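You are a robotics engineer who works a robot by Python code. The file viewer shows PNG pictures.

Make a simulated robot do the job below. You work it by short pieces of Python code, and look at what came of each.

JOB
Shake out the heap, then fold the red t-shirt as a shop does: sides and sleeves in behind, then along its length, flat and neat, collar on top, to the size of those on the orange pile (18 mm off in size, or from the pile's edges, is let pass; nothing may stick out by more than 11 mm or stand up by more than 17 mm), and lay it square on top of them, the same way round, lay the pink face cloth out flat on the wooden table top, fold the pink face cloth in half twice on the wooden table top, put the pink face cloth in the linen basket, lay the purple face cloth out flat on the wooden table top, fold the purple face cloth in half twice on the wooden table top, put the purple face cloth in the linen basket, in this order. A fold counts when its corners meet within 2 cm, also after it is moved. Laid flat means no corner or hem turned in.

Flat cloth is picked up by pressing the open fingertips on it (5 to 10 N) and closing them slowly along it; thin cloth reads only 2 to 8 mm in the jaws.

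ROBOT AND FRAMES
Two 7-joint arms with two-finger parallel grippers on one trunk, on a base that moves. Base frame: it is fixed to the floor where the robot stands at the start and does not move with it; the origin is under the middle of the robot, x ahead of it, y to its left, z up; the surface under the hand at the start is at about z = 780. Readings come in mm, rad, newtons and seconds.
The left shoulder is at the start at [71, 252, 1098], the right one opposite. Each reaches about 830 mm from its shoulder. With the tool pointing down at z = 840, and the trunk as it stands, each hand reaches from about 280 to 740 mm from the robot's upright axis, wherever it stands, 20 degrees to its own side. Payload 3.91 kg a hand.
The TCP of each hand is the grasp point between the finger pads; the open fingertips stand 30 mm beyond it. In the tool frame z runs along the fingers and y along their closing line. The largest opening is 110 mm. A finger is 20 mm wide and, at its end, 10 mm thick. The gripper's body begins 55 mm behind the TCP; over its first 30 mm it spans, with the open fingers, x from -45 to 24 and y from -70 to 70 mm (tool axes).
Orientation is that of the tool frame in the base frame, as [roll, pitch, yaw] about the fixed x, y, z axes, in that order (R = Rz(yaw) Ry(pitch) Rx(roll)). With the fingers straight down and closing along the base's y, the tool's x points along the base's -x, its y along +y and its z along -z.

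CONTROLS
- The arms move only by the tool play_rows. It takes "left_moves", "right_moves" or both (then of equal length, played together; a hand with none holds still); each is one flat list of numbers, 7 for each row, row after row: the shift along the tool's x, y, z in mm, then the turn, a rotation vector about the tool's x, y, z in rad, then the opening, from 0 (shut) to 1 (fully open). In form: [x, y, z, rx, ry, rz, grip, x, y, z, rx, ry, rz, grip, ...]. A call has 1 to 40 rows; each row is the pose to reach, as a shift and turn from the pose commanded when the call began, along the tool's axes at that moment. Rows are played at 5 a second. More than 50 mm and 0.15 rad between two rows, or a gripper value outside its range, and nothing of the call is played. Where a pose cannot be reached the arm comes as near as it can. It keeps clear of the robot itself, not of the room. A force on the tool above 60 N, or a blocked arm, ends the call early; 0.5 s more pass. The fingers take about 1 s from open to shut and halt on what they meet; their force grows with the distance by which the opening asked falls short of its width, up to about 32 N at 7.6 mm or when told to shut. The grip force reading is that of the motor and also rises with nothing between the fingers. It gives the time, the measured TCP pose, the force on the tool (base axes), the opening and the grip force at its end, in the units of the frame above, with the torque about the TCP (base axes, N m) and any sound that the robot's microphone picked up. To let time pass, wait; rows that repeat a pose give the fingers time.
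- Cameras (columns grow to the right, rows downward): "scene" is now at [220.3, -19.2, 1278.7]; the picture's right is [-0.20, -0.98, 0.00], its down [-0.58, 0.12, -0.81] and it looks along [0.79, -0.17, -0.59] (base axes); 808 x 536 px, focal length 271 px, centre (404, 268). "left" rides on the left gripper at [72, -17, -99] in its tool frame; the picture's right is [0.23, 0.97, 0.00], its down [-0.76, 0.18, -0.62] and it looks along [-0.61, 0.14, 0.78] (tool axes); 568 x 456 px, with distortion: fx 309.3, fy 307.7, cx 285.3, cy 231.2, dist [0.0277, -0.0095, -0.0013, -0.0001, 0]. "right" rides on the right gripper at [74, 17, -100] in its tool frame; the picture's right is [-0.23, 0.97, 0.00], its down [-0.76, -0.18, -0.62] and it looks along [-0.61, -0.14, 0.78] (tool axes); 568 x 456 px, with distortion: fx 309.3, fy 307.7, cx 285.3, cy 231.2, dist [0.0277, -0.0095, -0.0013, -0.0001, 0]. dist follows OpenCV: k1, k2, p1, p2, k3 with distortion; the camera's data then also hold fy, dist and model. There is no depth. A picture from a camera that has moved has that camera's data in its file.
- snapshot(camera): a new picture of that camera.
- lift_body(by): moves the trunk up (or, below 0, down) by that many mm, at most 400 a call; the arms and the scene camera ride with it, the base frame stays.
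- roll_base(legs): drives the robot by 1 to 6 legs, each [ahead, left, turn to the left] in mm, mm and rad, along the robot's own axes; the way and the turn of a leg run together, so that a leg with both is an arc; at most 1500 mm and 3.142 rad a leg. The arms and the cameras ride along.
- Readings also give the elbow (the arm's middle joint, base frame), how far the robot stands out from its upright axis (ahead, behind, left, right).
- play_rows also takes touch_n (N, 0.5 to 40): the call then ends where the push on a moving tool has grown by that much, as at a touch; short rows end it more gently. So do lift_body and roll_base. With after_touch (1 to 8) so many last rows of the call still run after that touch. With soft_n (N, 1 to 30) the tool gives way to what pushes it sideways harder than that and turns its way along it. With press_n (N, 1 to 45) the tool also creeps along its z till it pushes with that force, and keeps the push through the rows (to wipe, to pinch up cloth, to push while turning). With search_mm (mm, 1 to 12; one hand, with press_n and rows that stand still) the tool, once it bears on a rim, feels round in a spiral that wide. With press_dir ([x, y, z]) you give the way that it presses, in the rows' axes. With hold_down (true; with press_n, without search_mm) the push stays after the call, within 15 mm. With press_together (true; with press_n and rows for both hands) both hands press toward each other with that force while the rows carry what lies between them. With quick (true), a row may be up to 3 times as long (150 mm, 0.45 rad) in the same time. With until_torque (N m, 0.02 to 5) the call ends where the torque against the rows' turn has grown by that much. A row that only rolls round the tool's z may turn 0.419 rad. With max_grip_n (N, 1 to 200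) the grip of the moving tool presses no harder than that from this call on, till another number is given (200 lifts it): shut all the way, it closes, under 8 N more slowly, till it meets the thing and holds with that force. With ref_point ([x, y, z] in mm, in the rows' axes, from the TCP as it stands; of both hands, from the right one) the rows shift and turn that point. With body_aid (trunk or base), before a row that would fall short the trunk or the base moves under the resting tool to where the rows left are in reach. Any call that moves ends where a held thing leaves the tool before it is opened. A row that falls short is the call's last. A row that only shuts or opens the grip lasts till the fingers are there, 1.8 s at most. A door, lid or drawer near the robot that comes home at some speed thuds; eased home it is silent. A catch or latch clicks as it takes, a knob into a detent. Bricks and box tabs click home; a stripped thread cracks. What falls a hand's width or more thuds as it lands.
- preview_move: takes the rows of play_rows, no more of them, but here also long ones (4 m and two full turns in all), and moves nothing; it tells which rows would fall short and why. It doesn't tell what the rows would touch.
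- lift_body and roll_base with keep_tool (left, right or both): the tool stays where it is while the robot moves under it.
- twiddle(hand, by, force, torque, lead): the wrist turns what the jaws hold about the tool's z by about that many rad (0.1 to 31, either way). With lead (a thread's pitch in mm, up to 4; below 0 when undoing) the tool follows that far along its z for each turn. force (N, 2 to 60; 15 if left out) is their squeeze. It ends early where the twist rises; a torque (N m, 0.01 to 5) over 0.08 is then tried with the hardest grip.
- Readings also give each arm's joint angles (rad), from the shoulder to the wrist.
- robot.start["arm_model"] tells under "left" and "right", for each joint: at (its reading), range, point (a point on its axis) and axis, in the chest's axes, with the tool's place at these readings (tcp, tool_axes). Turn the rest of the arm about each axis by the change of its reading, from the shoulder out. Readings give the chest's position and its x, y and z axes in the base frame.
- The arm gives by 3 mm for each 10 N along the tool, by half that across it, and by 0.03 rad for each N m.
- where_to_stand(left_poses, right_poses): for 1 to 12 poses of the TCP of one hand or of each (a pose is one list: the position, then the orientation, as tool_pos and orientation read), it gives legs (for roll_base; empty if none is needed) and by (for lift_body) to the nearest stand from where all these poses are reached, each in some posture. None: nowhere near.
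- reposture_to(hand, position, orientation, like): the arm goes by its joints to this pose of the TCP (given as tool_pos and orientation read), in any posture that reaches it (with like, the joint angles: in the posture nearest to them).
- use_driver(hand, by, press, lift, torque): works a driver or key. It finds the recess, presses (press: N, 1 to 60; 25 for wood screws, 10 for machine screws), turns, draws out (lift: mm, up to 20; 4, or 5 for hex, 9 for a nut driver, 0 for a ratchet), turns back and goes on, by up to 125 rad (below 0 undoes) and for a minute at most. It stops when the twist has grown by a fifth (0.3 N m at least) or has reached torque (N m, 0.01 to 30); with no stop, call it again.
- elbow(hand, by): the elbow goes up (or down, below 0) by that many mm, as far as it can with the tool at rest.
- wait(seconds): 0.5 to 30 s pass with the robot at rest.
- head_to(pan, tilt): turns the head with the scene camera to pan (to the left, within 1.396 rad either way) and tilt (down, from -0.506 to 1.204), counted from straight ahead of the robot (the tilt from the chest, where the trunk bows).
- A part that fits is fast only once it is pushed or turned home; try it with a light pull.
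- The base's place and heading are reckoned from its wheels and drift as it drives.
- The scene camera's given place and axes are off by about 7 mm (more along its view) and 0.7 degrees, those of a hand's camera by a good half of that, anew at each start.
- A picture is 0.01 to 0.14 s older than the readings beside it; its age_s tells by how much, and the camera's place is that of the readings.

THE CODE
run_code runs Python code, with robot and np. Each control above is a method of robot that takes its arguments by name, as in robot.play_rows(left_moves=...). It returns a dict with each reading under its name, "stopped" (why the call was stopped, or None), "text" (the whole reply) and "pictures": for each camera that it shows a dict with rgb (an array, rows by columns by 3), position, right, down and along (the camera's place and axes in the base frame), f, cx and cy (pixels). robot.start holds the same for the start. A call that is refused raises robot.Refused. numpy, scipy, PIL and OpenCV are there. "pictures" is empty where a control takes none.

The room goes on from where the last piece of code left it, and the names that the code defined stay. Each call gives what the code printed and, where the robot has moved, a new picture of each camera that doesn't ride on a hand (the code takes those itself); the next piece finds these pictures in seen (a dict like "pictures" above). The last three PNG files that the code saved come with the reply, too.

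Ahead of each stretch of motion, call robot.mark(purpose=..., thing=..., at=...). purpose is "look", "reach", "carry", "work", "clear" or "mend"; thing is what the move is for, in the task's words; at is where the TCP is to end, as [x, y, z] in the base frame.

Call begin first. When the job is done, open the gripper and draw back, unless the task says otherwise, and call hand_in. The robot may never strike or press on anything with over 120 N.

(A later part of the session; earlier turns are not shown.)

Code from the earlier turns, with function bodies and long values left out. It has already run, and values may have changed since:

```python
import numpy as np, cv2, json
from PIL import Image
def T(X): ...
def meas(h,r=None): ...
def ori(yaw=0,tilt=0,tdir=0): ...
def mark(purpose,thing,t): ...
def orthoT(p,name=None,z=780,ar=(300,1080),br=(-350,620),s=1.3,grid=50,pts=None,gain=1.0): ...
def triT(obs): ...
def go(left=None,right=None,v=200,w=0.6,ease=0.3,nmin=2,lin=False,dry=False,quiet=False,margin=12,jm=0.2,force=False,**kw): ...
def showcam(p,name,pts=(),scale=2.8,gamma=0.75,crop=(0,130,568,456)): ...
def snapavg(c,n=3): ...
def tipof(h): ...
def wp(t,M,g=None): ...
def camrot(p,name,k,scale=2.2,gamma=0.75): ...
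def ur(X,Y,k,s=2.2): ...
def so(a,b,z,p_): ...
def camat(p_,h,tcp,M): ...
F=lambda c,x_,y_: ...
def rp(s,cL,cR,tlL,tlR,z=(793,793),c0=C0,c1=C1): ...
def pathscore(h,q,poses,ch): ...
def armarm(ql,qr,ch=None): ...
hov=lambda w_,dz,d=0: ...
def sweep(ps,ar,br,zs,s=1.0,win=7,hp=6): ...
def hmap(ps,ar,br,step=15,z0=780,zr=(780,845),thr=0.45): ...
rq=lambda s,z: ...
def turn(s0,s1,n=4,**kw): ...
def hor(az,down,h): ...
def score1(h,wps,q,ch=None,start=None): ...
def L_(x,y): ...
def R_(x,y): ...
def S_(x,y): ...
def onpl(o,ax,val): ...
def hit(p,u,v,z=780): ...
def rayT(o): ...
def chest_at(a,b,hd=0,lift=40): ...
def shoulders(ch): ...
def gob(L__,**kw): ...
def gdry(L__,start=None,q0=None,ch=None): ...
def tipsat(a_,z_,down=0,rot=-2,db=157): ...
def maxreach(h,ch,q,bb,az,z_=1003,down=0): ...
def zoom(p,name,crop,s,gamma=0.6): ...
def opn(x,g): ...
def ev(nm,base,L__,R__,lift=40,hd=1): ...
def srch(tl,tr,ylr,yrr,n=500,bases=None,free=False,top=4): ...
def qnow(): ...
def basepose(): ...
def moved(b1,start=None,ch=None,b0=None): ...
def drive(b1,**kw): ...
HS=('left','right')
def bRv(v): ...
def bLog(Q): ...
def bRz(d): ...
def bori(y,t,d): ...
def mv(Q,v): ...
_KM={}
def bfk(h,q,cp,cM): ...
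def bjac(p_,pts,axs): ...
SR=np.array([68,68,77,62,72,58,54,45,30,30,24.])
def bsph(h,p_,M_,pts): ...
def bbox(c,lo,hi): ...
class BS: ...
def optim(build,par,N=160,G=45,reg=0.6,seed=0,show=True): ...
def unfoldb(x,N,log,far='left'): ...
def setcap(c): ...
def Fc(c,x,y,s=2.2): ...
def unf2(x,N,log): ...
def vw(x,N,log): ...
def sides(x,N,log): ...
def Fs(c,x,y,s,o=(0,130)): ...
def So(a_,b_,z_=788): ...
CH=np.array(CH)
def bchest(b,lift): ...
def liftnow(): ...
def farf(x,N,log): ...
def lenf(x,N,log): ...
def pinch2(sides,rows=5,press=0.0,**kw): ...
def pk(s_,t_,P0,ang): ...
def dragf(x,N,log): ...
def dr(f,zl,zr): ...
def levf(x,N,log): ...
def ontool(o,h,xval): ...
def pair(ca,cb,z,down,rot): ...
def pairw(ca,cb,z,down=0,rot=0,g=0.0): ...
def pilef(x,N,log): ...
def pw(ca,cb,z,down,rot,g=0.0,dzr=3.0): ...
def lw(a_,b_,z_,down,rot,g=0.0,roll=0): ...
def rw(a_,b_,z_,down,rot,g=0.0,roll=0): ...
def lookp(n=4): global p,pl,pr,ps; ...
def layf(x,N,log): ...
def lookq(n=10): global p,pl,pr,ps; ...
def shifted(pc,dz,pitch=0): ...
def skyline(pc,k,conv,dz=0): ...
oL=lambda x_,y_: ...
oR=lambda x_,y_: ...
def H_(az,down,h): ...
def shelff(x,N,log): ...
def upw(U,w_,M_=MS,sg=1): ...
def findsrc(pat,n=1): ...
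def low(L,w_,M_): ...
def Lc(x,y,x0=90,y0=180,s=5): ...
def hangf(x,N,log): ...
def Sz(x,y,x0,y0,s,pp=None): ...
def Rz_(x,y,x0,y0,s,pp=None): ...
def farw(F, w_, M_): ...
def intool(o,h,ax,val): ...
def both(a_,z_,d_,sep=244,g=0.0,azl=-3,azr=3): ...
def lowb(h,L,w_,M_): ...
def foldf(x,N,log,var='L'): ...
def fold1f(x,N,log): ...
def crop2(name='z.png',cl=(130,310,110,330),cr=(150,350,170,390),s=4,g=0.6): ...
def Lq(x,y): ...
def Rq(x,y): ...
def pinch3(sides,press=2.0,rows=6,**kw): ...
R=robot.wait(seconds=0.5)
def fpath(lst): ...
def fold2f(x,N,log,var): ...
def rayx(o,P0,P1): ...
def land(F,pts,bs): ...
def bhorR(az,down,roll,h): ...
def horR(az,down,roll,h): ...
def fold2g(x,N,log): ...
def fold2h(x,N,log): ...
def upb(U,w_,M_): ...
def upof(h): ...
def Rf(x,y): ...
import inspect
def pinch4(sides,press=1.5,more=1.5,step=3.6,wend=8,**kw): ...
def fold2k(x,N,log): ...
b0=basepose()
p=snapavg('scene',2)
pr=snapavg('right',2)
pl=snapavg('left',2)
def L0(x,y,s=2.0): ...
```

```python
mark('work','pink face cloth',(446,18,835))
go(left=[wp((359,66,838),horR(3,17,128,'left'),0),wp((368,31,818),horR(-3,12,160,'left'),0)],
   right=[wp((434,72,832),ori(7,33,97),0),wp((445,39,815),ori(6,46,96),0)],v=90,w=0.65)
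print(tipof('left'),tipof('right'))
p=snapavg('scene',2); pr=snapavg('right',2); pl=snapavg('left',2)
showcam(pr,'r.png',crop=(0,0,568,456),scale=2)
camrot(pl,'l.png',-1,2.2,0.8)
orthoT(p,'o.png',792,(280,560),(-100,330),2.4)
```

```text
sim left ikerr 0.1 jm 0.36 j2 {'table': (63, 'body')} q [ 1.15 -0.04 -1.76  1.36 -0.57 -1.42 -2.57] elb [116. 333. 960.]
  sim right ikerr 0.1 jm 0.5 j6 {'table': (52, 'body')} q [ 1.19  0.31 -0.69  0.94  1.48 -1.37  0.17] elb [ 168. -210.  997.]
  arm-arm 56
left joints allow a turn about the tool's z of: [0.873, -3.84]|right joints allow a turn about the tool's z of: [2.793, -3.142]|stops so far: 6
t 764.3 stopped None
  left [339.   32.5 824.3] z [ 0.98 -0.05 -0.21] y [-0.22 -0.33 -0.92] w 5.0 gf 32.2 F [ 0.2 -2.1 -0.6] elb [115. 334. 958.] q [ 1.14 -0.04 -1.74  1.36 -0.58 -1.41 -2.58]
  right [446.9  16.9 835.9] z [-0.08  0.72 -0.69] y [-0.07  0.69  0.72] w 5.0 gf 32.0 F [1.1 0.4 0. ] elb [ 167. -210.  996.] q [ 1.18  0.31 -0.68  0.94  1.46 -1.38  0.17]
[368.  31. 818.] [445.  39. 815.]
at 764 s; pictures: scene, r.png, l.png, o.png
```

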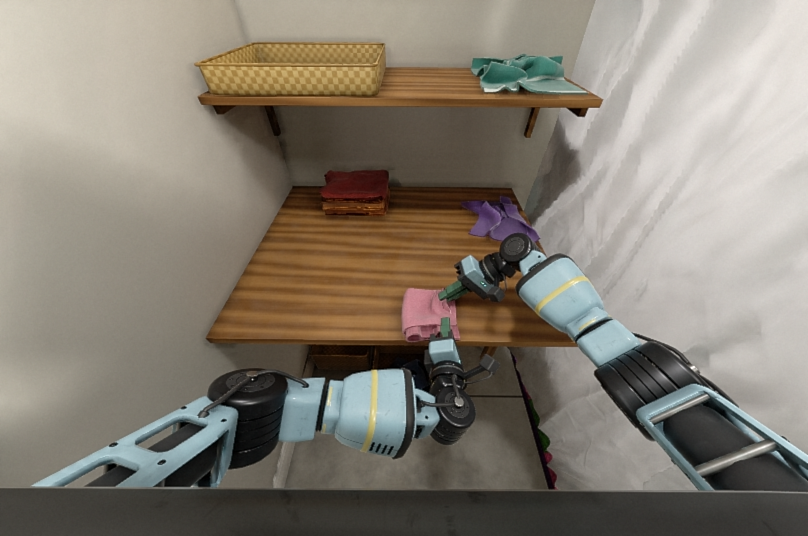

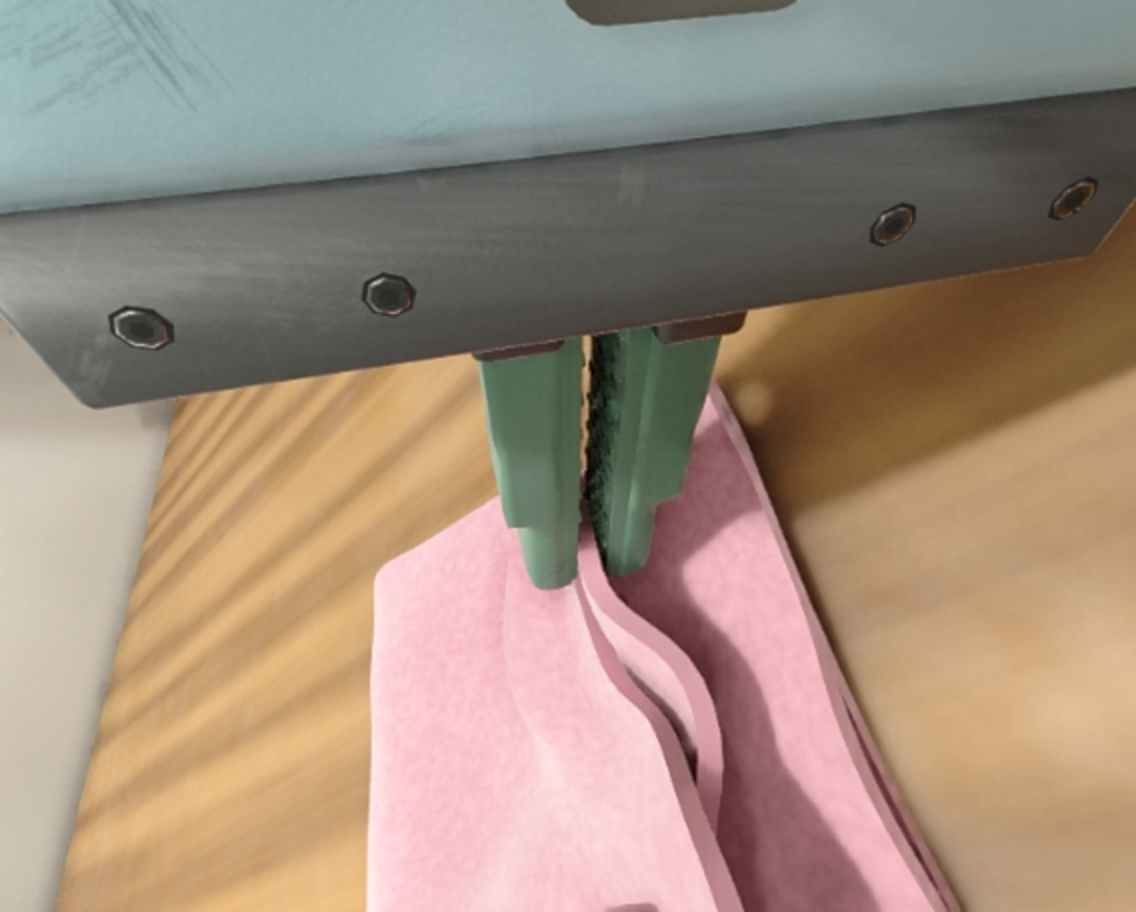

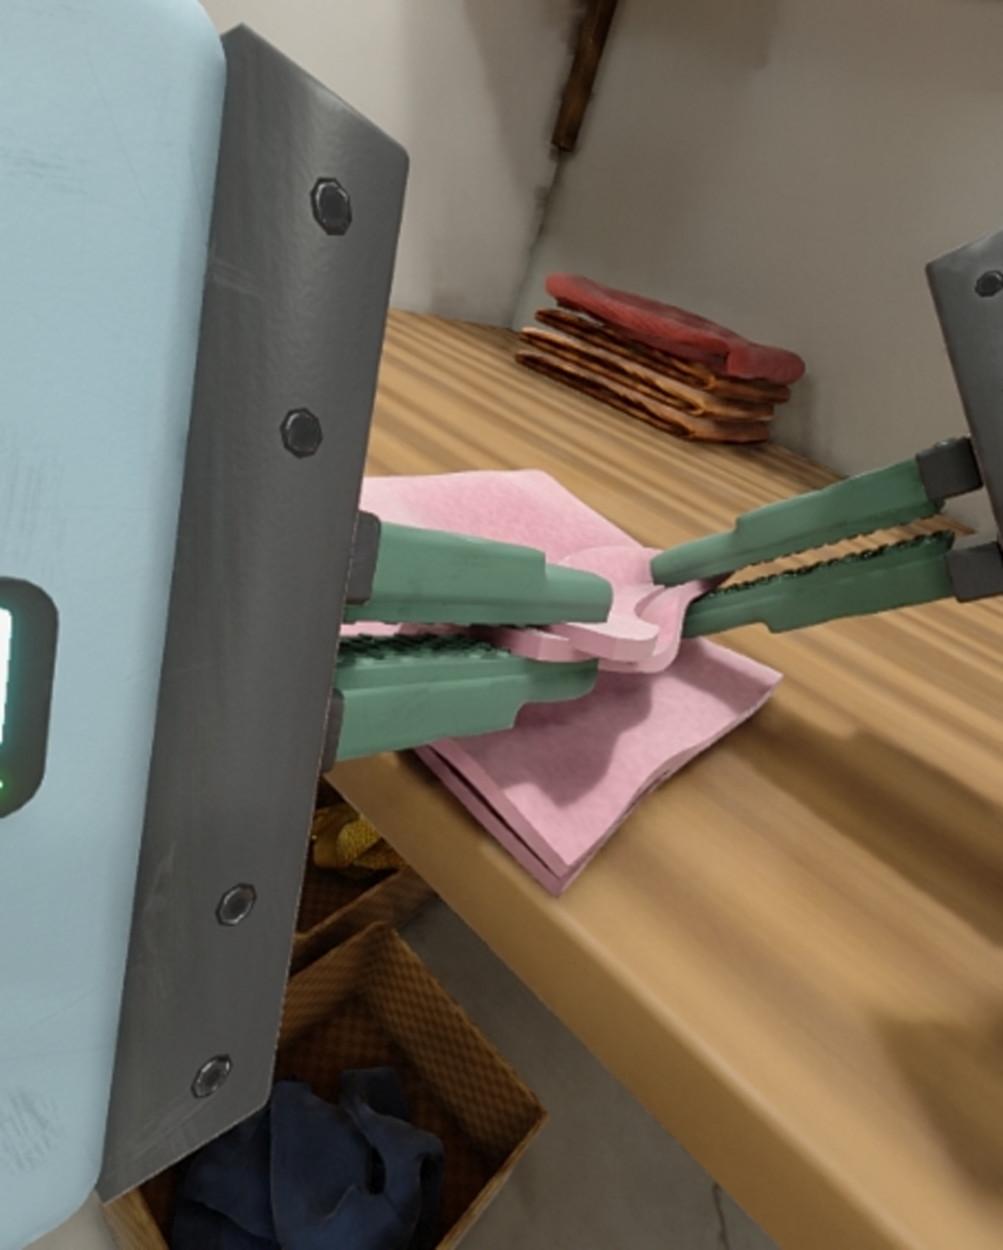

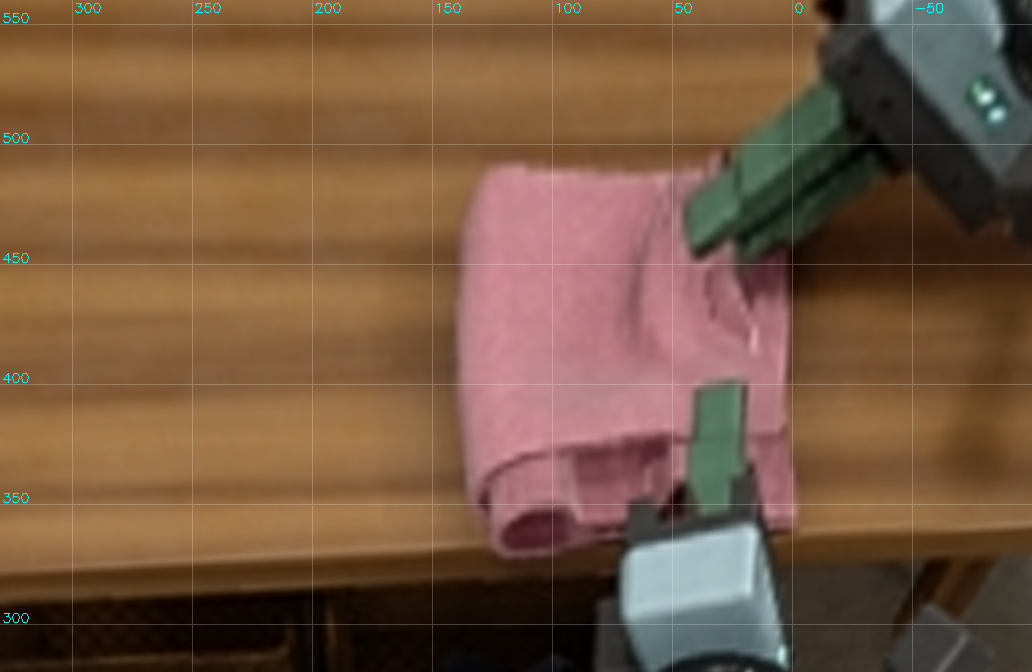

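```python
def zl(c,k,box,name,s=6,gamma=0.8):
    """box in the coordinates of camrot(scale 2.2); returns a function giving obs from the zoomed pixel"""
    im=np.rot90(c['rgb'],k); x0,y0,x1,y1=[int(v/2.2) for v in box]; im=(255*(im[y0:y1,x0:x1]/255.)**gamma).astype(np.uint8)
    Image.fromarray(cv2.resize(np.ascontiguousarray(im),None,fx=s,fy=s,interpolation=cv2.INTER_CUBIC)).save(name)
    return lambda x,y:(c,)+tuple(ur((x0+(x+0.5)/s)*2.2-0.5,(y0+(y+0.5)/s)*2.2-0.5,k))
pl=snapavg('left',4)
Lz=zl(pl,-1,(330,450,800,920),'l.png',5)
p=snapavg('scene',6); zoom(p,'z.png',(385,265,485,355),11,0.8)
```

```text
at 764 s; pictures: l.png, z.png
```

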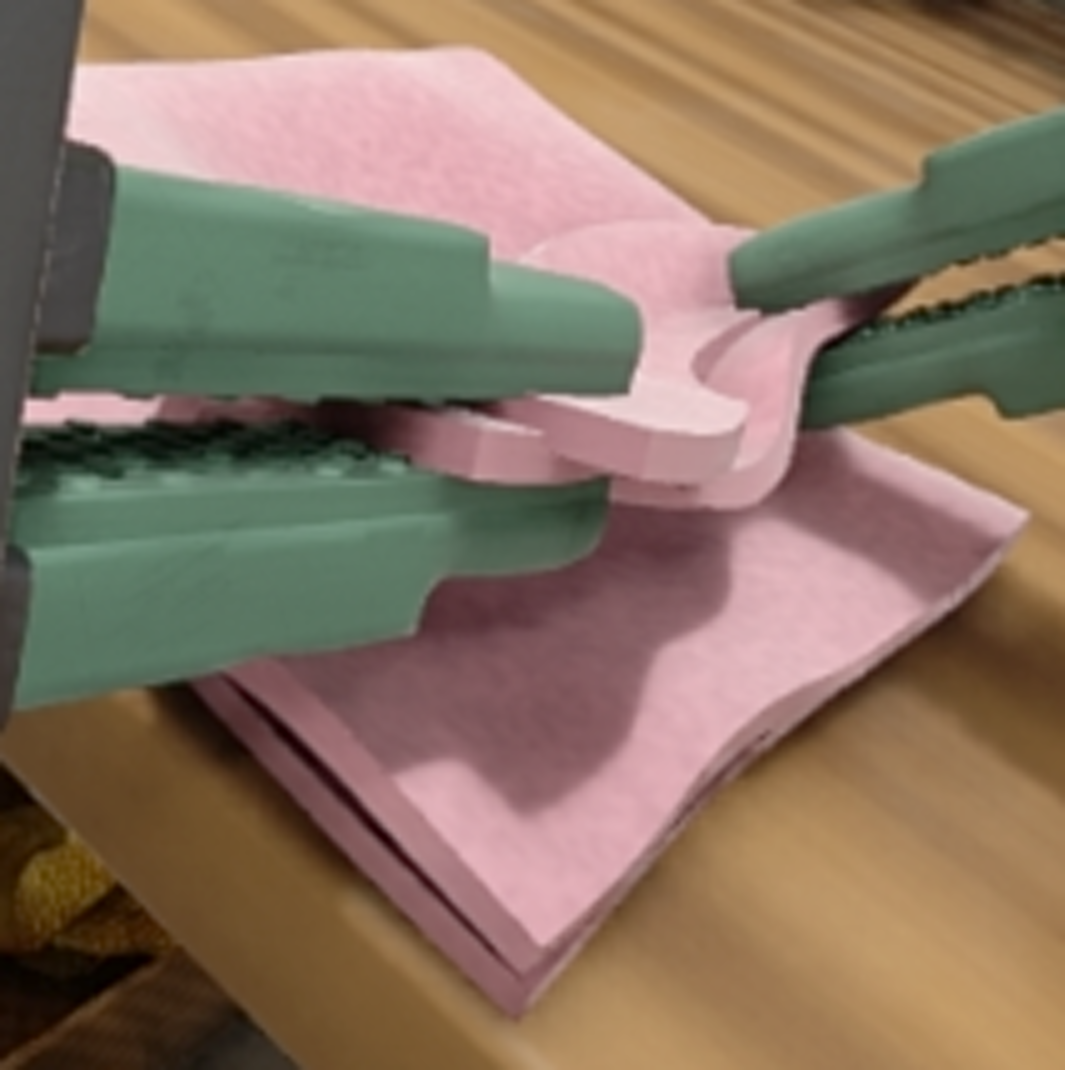

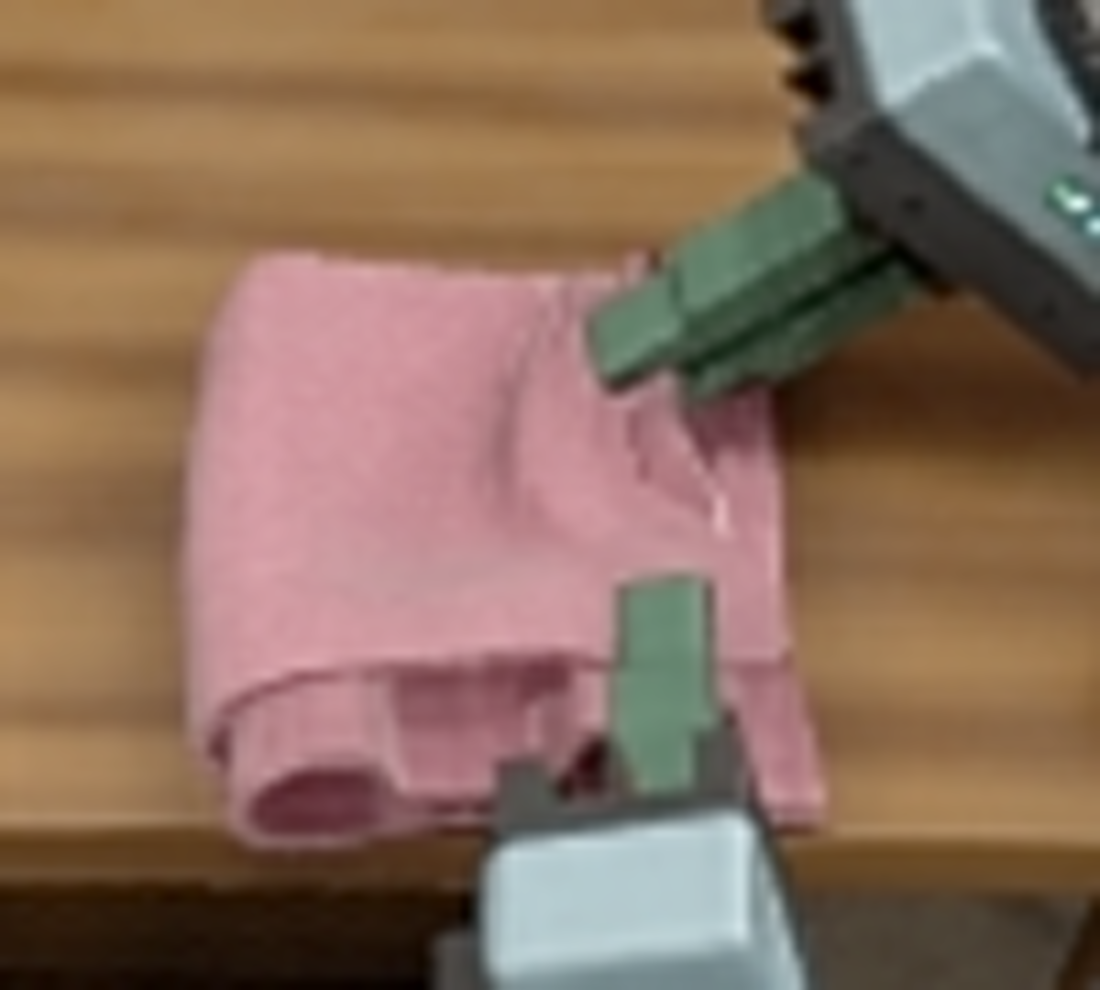

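```python
def ontooly(o,h,ax,val):
    X0,d=rayT(o); p_,M_=meas(h); X=M_.T@(X0-p_); dd=M_.T@d; Y=X+dd*(val-X[ax])/dd[ax]; return Y.round(1),(p_+M_@Y).round(1)
print('finger tips',ontool(Lz(632,392),'left',10),ontool(Lz(608,483),'left',10))
for nm,q_ in (('top',(650,430)),('inner',(475,420))):
    for y_ in (-5,-3,-1,1): print(nm,y_,ontooly(Lz(*q_),'left',1,y_))
S_=lambda x,y: Sz(x,y,385,265,11)
print('top tri',triT([Lz(650,430),S_(790,658)]))
print('low tri',triT([Lz(540,948),S_(825,800)]))
for z_ in (786,789,792): print(z_,'2nd',onpl(Lz(540,948),2,z_),'1st',onpl(Lz(520,985),2,z_-4),'far',onpl(Lz(1030,515),2,z_+8))
print('far tri',triT([Lz(1030,515),Rf(718,385)]))
print('scene: low corner',onpl(S_(825,800),2,788),'top corner',onpl(S_(790,658),2,826),'tip',onpl(S_(665,578),2,828),'apex',onpl(S_(188,560),2,797),onpl(S_(200,740),2,797))
```

```text
finger tips [10.  -4.9 18.2] [10.   3.6 17.3]
top -5 (array([24.4, -5. , -4.8]), array([336. ,  11.4, 838. ]))
top -3 (array([16.6, -3. , 10.3]), array([350. ,  17.3, 830.4]))
top -1 (array([ 8.9, -1. , 25.3]), array([364.1,  23.1, 822.8]))
top 1 (array([ 1.2,  1. , 40.4]), array([378.2,  28.9, 815.2]))
inner -5 (array([ 20.9,  -5. , -22.6]), array([318.5,  15.6, 840.7]))
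inner -3 (array([ 12.7,  -3. , -10.2]), array([330. ,  22.1, 833.4]))
inner -1 (array([ 4.4, -1. ,  2.2]), array([341.5,  28.5, 826.2]))
inner 1 (array([-3.8,  1. , 14.6]), array([353.,  35., 819.]))
top tri (array([351.1,  14. , 833. ]), [4.1, 4.1])
low tri (array([344.1,   0.1, 788. ]), [4.3, 4.3])
786 2nd [340.9   2.3 786. ] 1st [339.8   2.1 782. ] far [461.6   5.2 794. ]
789 2nd [338.    1.5 789. ] 1st [337.    1.2 785. ] far [454.6   4.1 797. ]
792 2nd [335.1   0.6 792. ] 1st [334.3   0.4 788. ] far [447.7   3.1 800. ]
far tri (array([483.3,   7. , 784. ]), [1.6, 1.6])
scene: low corner [348.3  -2.6 788. ] top corner [359.    9.5 826. ] tip [376.   34.9 828. ] apex [395.6 137.8 797. ] [349.7 132.4 797. ]
at 764 s; pictures: none, as the robot has not moved
```

```python
mark('work','pink face cloth',(451,0,830))
go(left=[wp((364,15,809),horR(-4,13,167,'left'),0)],right=[wp((447,23,811),ori(6,50,96),0)],v=45,w=0.4)
print(tipof('left'),tipof('right'))
p=snapavg('scene',5); pr=snapavg('right',2); pl=snapavg('left',3)
showcam(pr,'r.png',crop=(0,0,568,456),scale=2)
Lz=zl(pl,-1,(330,450,800,920),'l.png',5)
zoom(p,'z.png',(385,265,485,355),11,0.8)
```

```text
sim left ikerr 0.1 jm 0.32 j2 {'table': (63, 'body')} q [ 1.14 -0.08 -1.78  1.31 -0.55 -1.4  -2.67] elb [115. 319. 960.]
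  sim right ikerr 0.2 jm 0.61 j6 {'table': (41, 'body')} q [ 1.18  0.32 -0.64  0.86  1.53 -1.39  0.07] elb [ 167. -212.  996.]
  arm-arm 86
left joints allow a turn about the tool's z of: [0.698, -3.491]|right joints allow a turn about the tool's z of: [2.967, -2.967]|stops so far: 6
t 765.5 stopped None
  left [335.   16.4 815.2] z [ 0.97 -0.06 -0.22] y [-0.23 -0.21 -0.95] w 5.0 gf 32.1 F [ 1.3 -2.2 -1.1] elb [114. 317. 960.] q [ 1.14 -0.09 -1.77  1.3  -0.56 -1.4  -2.67]
  right [448.8  -0.3 830.4] z [-0.08  0.76 -0.64] y [-0.06  0.64  0.77] w 5.0 gf 32.3 F [0.4 0.4 0.1] elb [ 165. -214.  994.] q [ 1.17  0.32 -0.63  0.87  1.52 -1.39  0.07]
[364.  15. 809.] [447.  23. 811.]
at 766 s; pictures: scene, r.png, l.png, z.png
```

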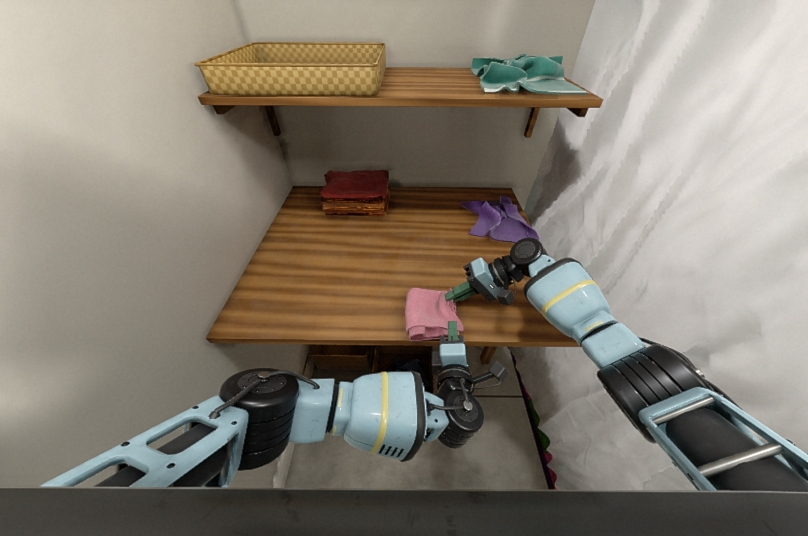

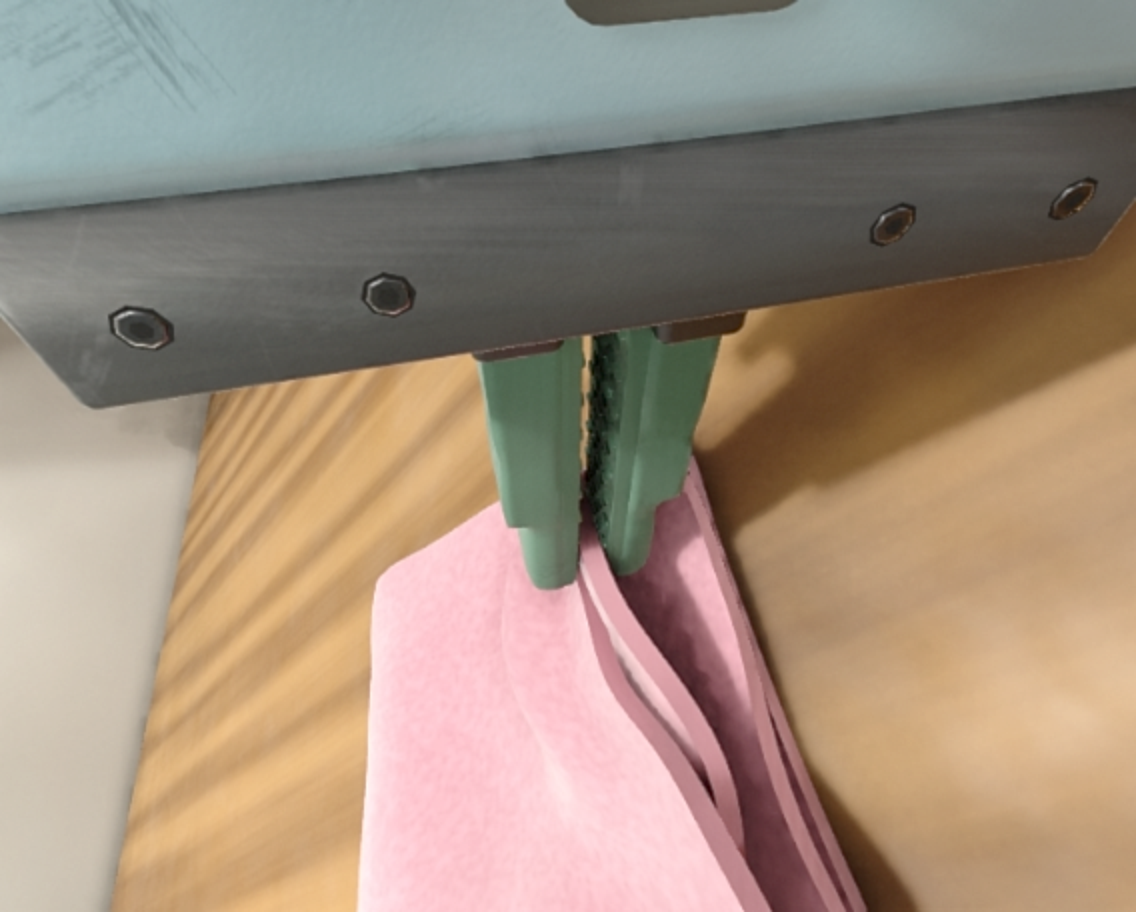

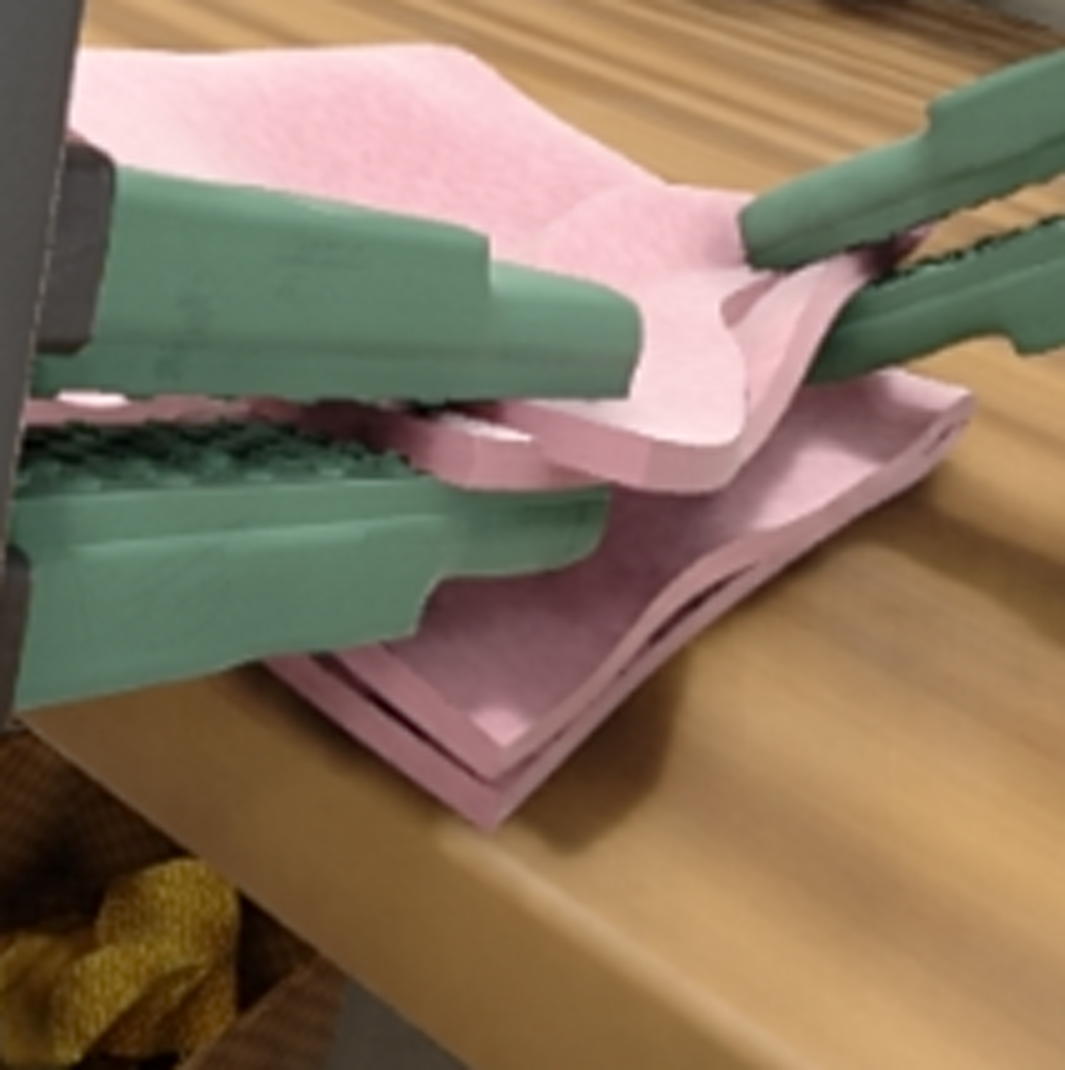

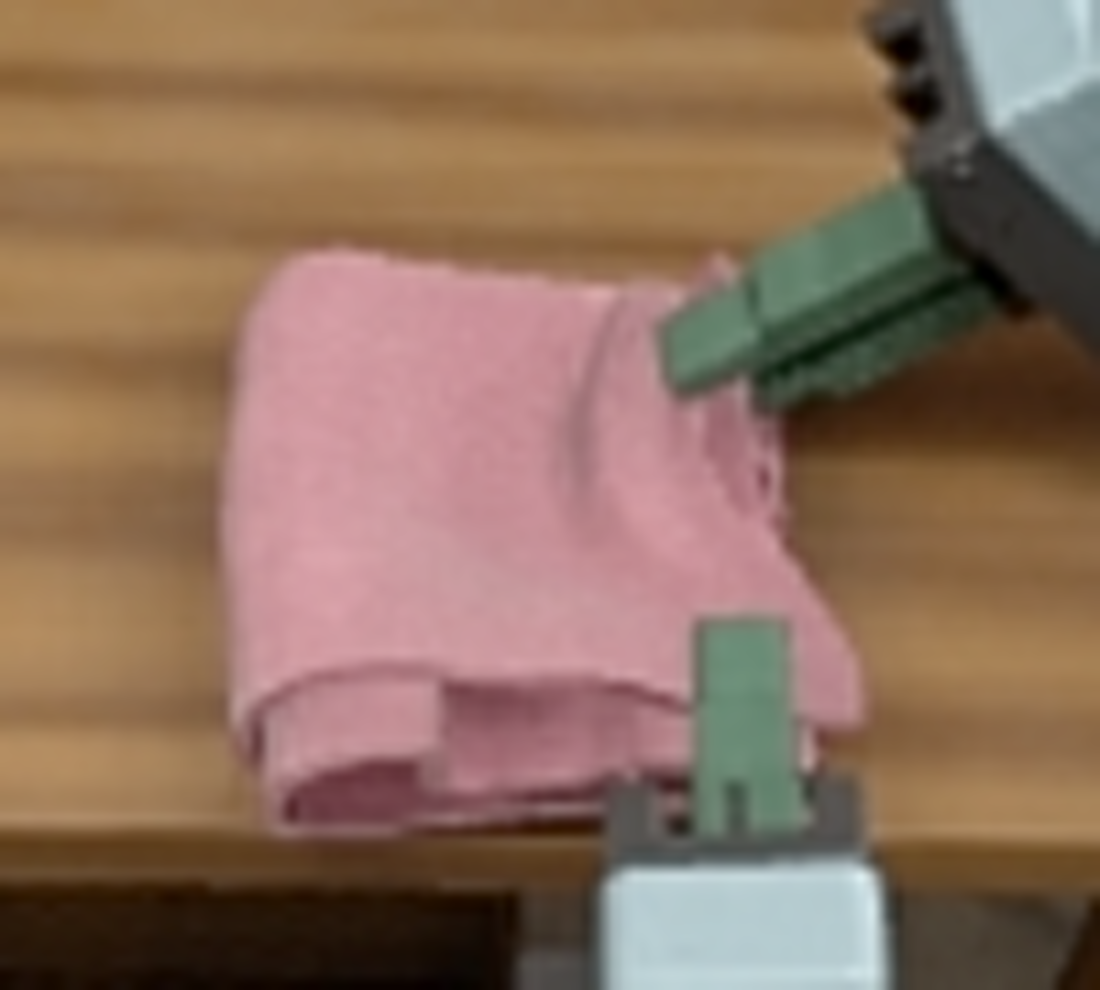

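```python
print('scene: top',onpl(S_(865,722),2,817),'inner',onpl(S_(815,765),2,814),'tip',onpl(S_(743,618),2,820),'apex',onpl(S_(222,520),2,797),'flap crease',onpl(S_(718,258),2,820))
for y_ in (-4,-3,-2): print('top',ontooly(Lz(648,450),'left',1,y_),'inner',ontooly(Lz(475,435),'left',1,y_+2))
for z_ in (786,789): print('2nd',onpl(Lz(505,748),2,z_),'1st',onpl(Lz(492,790),2,z_-5))
print(triT([Lz(648,450),S_(865,722)]),triT([Lz(475,435),S_(815,765)]))
```

```text
scene: top [350.2  -6.7 817. ] inner [341.2   4.  814. ] tip [372.3  17.5 820. ] apex [406.9 130.7 797. ] flap crease [472.3  16.6 820. ]
top (array([25.9, -4. , -7.1]), array([328.6,  -7.5, 826.2])) inner (array([ 13.,  -2., -10.]), array([325.5,   4.8, 822.2]))
top (array([22.4, -3. , -0.3]), array([335. ,  -4.8, 823. ])) inner (array([ 9.2, -1. , -4.2]), array([331. ,   8. , 819.1]))
top (array([19. , -2. ,  6.4]), array([341.4,  -2.1, 819.8])) inner (array([5.3, 0. , 1.5]), array([336.4,  11.1, 816. ]))
2nd [341.    2.3 786. ] 1st [341.    2.3 781. ]
2nd [337.4   0.6 789. ] 1st [337.5   0.7 784. ]
(array([345.4,  -3.4, 820.3]), [3.3, 3.3]) (array([335. ,   7.3, 819.5]), [3.2, 3.2])
at 766 s; pictures: none, as the robot has not moved
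```

```python
print(T(p['position']))
zoom(p,'z.png',(180,25,420,125),4.6,0.9)
print(SR, _KM['left']['lo'],_KM['left']['hi'],_KM['right']['lo'],_KM['right']['hi'])
```

```text
[  13.44  113.79 1363.36]
[68. 68. 77. 62. 72. 58. 54. 45. 30. 30. 24.] [-1.15 -0.4  -2.57  0.03 -2.86 -2.01 -3.  ] [2.97 2.57 2.57 2.51 2.86 2.01 3.  ] [-1.15 -0.4  -2.57  0.03 -2.86 -2.01 -3.  ] [2.97 2.57 2.57 2.51 2.86 2.01 3.  ]
at 766 s; pictures: z.png
```

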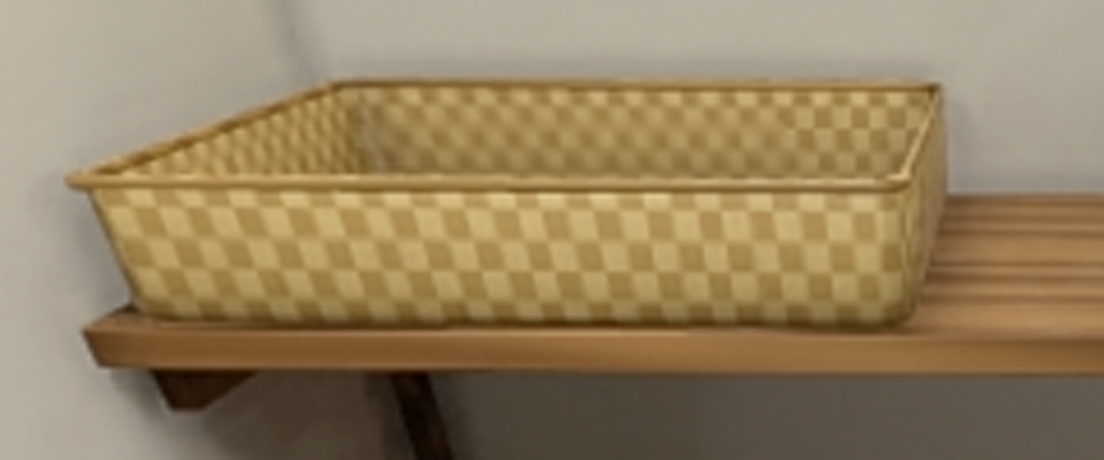

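```python
S2=lambda x,y: Sz(x,y,180,25,4.6)
print('shelf edge',onpl(S2(85,330),2,1191),onpl(S2(900,338),2,1191),onpl(S2(85,330),0,714),onpl(S2(900,338),0,714))
print('bottom front',onpl(S2(150,320),2,1191),onpl(S2(890,326),2,1191))
for a_ in (715,725,735): print(a_,'rim',onpl(S2(70,176),0,a_),onpl(S2(905,178),0,a_))
for z_ in (1250,1256,1262): print(z_,'back',onpl(S2(338,81),2,z_),onpl(S2(942,83),2,z_),'front',onpl(S2(70,176),2,z_),onpl(S2(905,178),2,z_))
print('shelf back',onpl(S2(1000,195),2,1191))
print(CH)
```

```text
shelf edge [ 687.8  614.  1191. ] [ 704.4  215.5 1191. ] [ 714.   633.4 1184.3] [ 714.   216.9 1188.6]
bottom front [ 707.4  592.3 1191. ] [ 725.   223.2 1191. ]
715 rim [ 715.   606.  1247.6] [ 715.   210.2 1252.4]
725 rim [ 725.  613. 1246.] [ 725.   211.6 1250.8]
735 rim [ 735.   620.  1244.3] [ 735.   212.9 1249.2]
1250 back [1013.4  610.7 1250. ] [1043.8  228.1 1250. ] front [ 700.7  595.9 1250. ] [ 729.9  212.2 1250. ]
1256 back [ 960.5  584.4 1256. ] [ 989.2  222.  1256. ] front [ 664.3  570.4 1256. ] [ 692.  207. 1256.]
1262 back [ 907.5  558.1 1262. ] [ 934.7  216.  1262. ] front [ 628.   544.9 1262. ] [ 654.   201.8 1262. ]
shelf back [1049.5  191.9 1191. ]
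[[ -95.     66.   1022.3     0.62]
 [   0.     54.   1107.6     0.52]
 [  40.     43.   1151.7     0.46]
 [  92.     23.5  1208.2     0.34]
 [ 118.      8.   1235.6     0.25]
 [ 140.     -6.   1253.5     0.17]]
at 766 s; pictures: none, as the robot has not moved
```

```python
import types
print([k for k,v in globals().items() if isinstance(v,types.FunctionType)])
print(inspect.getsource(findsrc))
findsrc('scanner')
print(R['text'])
```

```text
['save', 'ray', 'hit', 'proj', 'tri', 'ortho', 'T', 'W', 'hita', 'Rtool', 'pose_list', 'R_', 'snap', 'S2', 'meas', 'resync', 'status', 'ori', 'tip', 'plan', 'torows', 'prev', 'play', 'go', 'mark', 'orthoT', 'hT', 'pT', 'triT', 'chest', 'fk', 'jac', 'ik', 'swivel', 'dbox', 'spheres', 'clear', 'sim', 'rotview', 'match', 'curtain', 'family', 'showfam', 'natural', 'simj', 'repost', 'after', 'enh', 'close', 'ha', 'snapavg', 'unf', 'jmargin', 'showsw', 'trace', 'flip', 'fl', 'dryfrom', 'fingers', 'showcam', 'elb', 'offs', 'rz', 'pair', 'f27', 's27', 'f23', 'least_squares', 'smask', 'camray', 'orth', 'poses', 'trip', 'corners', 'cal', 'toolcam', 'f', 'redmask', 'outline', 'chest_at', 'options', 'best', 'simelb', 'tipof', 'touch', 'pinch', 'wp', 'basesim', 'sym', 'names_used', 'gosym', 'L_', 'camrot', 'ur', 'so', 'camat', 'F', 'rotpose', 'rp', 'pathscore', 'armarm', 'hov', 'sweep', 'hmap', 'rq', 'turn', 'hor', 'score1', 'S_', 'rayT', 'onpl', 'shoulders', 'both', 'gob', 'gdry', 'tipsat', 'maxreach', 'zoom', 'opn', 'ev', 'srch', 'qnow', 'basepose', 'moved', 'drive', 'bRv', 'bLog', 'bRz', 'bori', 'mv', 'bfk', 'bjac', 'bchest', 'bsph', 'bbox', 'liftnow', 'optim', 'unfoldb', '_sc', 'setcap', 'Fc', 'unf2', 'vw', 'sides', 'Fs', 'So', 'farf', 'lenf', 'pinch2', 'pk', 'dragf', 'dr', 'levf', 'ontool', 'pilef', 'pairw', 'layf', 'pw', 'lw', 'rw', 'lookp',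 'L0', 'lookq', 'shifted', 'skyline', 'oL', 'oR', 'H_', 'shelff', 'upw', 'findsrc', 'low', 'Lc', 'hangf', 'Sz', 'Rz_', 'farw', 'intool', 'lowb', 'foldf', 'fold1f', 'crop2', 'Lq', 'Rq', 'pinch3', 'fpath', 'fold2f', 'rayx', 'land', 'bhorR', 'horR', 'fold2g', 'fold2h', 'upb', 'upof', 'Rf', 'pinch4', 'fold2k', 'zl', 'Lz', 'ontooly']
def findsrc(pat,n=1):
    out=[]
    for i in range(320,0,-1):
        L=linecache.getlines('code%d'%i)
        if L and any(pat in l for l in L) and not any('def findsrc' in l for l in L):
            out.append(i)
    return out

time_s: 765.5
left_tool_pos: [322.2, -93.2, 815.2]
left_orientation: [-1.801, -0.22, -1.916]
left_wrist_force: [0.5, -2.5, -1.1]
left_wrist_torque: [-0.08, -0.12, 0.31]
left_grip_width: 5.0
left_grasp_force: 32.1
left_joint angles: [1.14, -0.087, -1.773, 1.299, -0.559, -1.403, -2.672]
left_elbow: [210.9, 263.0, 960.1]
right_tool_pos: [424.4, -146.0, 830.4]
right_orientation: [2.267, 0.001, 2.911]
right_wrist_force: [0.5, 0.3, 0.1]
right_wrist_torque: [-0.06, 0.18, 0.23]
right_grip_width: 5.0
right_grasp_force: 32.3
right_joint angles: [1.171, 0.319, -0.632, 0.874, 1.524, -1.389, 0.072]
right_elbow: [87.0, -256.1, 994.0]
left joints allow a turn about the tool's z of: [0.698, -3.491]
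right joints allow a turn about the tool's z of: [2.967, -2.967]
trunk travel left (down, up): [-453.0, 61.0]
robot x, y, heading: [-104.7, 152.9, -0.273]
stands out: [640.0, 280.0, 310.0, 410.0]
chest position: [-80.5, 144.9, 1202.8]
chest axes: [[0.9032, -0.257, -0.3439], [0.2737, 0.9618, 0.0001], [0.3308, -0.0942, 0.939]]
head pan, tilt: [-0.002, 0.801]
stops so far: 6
at 766 s; pictures: none, as the robot has not moved
```

```python
import linecache
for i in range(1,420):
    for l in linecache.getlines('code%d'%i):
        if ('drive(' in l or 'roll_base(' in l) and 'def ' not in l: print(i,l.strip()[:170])
print(robot.start.get('text','')[:1500])
```

```text
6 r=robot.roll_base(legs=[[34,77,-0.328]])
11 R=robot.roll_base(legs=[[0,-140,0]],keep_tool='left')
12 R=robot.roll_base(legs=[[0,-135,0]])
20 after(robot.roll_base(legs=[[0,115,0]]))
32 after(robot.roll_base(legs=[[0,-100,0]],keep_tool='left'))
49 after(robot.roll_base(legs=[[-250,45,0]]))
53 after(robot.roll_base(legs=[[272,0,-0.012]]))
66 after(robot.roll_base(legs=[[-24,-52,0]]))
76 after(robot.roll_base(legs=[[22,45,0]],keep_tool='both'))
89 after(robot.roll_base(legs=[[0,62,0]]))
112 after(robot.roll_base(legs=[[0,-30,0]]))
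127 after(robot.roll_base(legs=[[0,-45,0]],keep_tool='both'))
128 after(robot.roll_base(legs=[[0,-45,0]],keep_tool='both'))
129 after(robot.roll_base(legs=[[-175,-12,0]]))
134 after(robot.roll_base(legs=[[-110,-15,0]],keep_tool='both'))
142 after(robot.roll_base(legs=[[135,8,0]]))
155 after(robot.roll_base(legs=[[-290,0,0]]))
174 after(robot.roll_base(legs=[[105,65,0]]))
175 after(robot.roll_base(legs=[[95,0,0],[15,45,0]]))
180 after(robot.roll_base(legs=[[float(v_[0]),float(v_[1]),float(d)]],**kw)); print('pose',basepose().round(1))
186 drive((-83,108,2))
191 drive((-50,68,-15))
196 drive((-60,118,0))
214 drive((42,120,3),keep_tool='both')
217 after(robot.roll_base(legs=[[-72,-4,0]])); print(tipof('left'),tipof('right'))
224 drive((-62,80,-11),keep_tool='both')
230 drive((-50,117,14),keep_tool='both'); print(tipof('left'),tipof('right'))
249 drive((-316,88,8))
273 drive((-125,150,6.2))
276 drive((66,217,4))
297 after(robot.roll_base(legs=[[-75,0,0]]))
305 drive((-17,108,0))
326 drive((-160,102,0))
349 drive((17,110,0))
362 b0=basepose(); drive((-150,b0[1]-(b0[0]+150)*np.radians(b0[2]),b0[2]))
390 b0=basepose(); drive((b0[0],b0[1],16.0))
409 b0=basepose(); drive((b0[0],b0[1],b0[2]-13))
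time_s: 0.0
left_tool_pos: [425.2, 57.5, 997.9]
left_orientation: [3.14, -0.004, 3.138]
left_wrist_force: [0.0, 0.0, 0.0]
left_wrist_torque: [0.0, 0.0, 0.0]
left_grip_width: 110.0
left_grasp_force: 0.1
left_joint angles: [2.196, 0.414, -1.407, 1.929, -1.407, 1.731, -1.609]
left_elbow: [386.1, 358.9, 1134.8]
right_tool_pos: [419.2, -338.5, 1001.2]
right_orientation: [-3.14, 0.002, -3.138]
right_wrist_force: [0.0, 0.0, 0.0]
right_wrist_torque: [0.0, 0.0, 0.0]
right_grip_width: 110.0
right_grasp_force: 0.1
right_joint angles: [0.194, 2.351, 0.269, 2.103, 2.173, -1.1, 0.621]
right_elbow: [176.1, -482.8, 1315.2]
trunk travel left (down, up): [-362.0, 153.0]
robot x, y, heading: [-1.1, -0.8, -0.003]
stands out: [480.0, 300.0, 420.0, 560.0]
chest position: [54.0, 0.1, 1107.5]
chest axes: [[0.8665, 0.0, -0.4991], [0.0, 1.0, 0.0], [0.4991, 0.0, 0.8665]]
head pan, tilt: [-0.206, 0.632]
at 766 s; pictures: none, as the robot has not moved
```

```python
HP=np.array([[x_,y_,z_] for x_ in (-45,24) for y_ in (-70,-35,0,35,70) for z_ in (-55,-85,-110)]+[[x_,y_,z_] for x_ in (-10,10) for y_ in (-30,30) for z_ in (-50,-20,10)],float)
def bkclear(P):
    return np.minimum.reduce([bbox(P,[712,200,1160],[742,600,1252]),bbox(P,[712,200,1160],[1050,228,1252]),bbox(P,[712,568,1160],[1050,600,1252]),bbox(P,[705,-330,1160],[1062,600,1192])])
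class BK(BS):
    def step(s,score=True,it=2):
        BS.step(s,score,it)
        if not score: return
        tm=s.terms[-1]
        for h in HS:
            p_,M_,pts,axs=bfk(h,s.q[h],*s.ch); c=bsph(h,p_,M_,pts); k=[0,1,2,3,4,5,6,7,10]
            tm[h[0]+'furn']=(np.minimum.reduce([bkclear(c[:,k]),bbox(c[:,k],[330,-331,750],[1062,600,780]),1050-c[:,k,0]])-SR[k]).min(1)
            P=p_[:,None]+HP@M_.transpose(0,2,1); tm[h[0]+'rim']=bkclear(P[:,:30]).min(1)*1.5+10
def basketf(x,N,log,h='left',roll=180,bF=262):
    s=BK(N,log=log); o=np.zeros(N); s.j4=0.15; g=h; oth='right' if h=='left' else 'left'
    def q(): 
        if log: print('    q',s.q['left'][0].round(2),s.q['right'][0].round(2))
    def mvh(t,az,d,n=4,other=None,r=None,score=True): s.move(**{g:(tuple(o+v for v in t),bhorR(o+az,o+d,o+(roll if r is None else r),h)),oth:other},n=n,score=score)
    if h=='left': mvh((345,16,790),0,28,other=((o+440,o-150,o+900),(o+0,o+40,o+50)),r=172)
    else:
        s.move(left=((o+290,o+170,o+860),bhorR(o-10,o+25,o+80,'left')),right=((o+400,o-60,o+850),bhorR(o+60,o+40,o+180,'right')),n=5)
        mvh((345,14,790),10,28,r=roll)
    q(); s.swv(x['sl'],x['sr'],n=2)
    mvh((430,x['b1'],1050),x['az']*0.5,20); mvh((x['a2'],x['b2'],1400),x['az'],x['d1'],n=6); q()
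    s.base((x['ba'],x['bb'],x['hd']),lift=x['lf'],n=3)
    aF=x['aF']; az=x['az']; an=np.radians(x['ld']); L=165
    aT=aF+L*np.cos(an)-25; bT=bF+L*np.sin(an)
    mvh((690,bT-20,1435),az,x['d1'],n=3); mvh((aT,bT,1400),az,x['d1']+3,n=3); q()
    mvh((aT*0.6+aF*0.4,bT*0.6+bF*0.4,1295),az,(x['d1']+x['dF'])/2,n=3); mvh((aF,bF,1224),az,x['dF'],n=3); q()
    mvh((aF-30,bF-5,1262),az,x['dF'],n=2)
    s.pen=np.maximum(0,x['ba']+150*np.abs(np.sin(np.radians(x['hd'])))-66)+np.maximum(0,x['bb']+150*np.abs(np.sin(np.radians(x['hd'])))-225)
    return s
par=dict(sl=(0,-1,1),sr=(0,-0.6,0.6),b1=(100,0,300),a2=(480,380,600),b2=(250,100,400),ba=(50,-30,66),bb=(130,70,215),hd=(0,-20,10),lf=(110,40,145),aF=(830,785,880),az=(0,-20,25),ld=(50,40,75),d1=(10,-10,35),dF=(50,30,70))
xl=optim(basketf,par,N=140,G=40,reg=0.8)
```

```text
score -84.0 min -49.1 {'sl': 1.0, 'sr': -0.26, 'b1': 246.0, 'a2': 468.0, 'b2': 240.0, 'ba': 24.0, 'bb': 153.0, 'hd': -16.0, 'lf': 139.0, 'aF': 785.0, 'az': 25.0, 'ld': 52.0, 'd1': -10.0, 'dF': 30.0}
  move {'ljm': -7, 'rwall': 33} Lelb [113. 315. 961.] Relb [  67. -373. 1018.] tips [345.  16. 790.] [ 440. -150.  900.]
    q [ 1.13 -0.1  -1.68  1.36 -0.29 -1.45 -2.89] [ 0.91  0.86 -0.5   1.68  1.28 -1.15  0.44]
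  swivel {'ljm': -2, 'rwall': 43} Lelb [ 174.  271. 1066.] Relb [  65. -351.  990.] tips [345.  16. 790.] [ 440. -150.  900.]
  move {'ljm': 28} Lelb [ 189.  475. 1262.] Relb [  65. -351.  990.] tips [ 430.  246. 1050.] [ 440. -150.  900.]
  move {'ljm': -23} Lelb [ 139.  424. 1400.] Relb [  65. -351.  990.] tips [ 468.  240. 1400.] [ 440. -150.  900.]
    q [ 2.61  0.22 -1.91  1.66  0.51 -1.67 -2.97] [ 0.84  0.76 -0.34  1.68  1.19 -1.27  0.39]
  base {'ljm': -21} Lelb [ 370.  349. 1452.] Relb [  72. -341. 1050.] tips [ 649.   71. 1452.] [ 493. -288.  952.]
  move {'ljm': -29, 'lwall': -23} Lelb [ 343.  548. 1426.] Relb [  72. -341. 1050.] tips [ 690.  372. 1435.] [ 493. -288.  952.]
  move {'ljm': -27, 'lwall': -4} Lelb [ 404.  467. 1382.] Relb [  72. -341. 1050.] tips [ 862.  392. 1400.] [ 493. -288.  952.]
    q [ 2.27  0.55 -2.22  1.1   0.37 -1.11 -2.99] [ 0.77  0.72 -0.4   1.55  1.19 -1.26  0.35]
  move {'ljm': -34, 'lfurn': 32, 'lrim': -6} Lelb [ 412.  458. 1370.] Relb [  72. -341. 1050.] tips [ 831.  340. 1295.] [ 493. -288.  952.]
  move {'ljm': -49, 'lfurn': 32, 'lrim': -1} Lelb [ 420.  421. 1362.] Relb [  72. -341. 1050.] tips [ 785.  262. 1224.] [ 493. -288.  952.]
    q [ 2.16  0.43 -2.03  1.25  0.95 -1.38 -3.1 ] [ 0.77  0.72 -0.4   1.55  1.19 -1.26  0.35]
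  move {'ljm': -49, 'lrim': 32} Lelb [ 410.  432. 1386.] Relb [  72. -341. 1050.] tips [ 755.  257. 1262.] [ 493. -288.  952.]
at 766 s; pictures: none, as the robot has not moved
```

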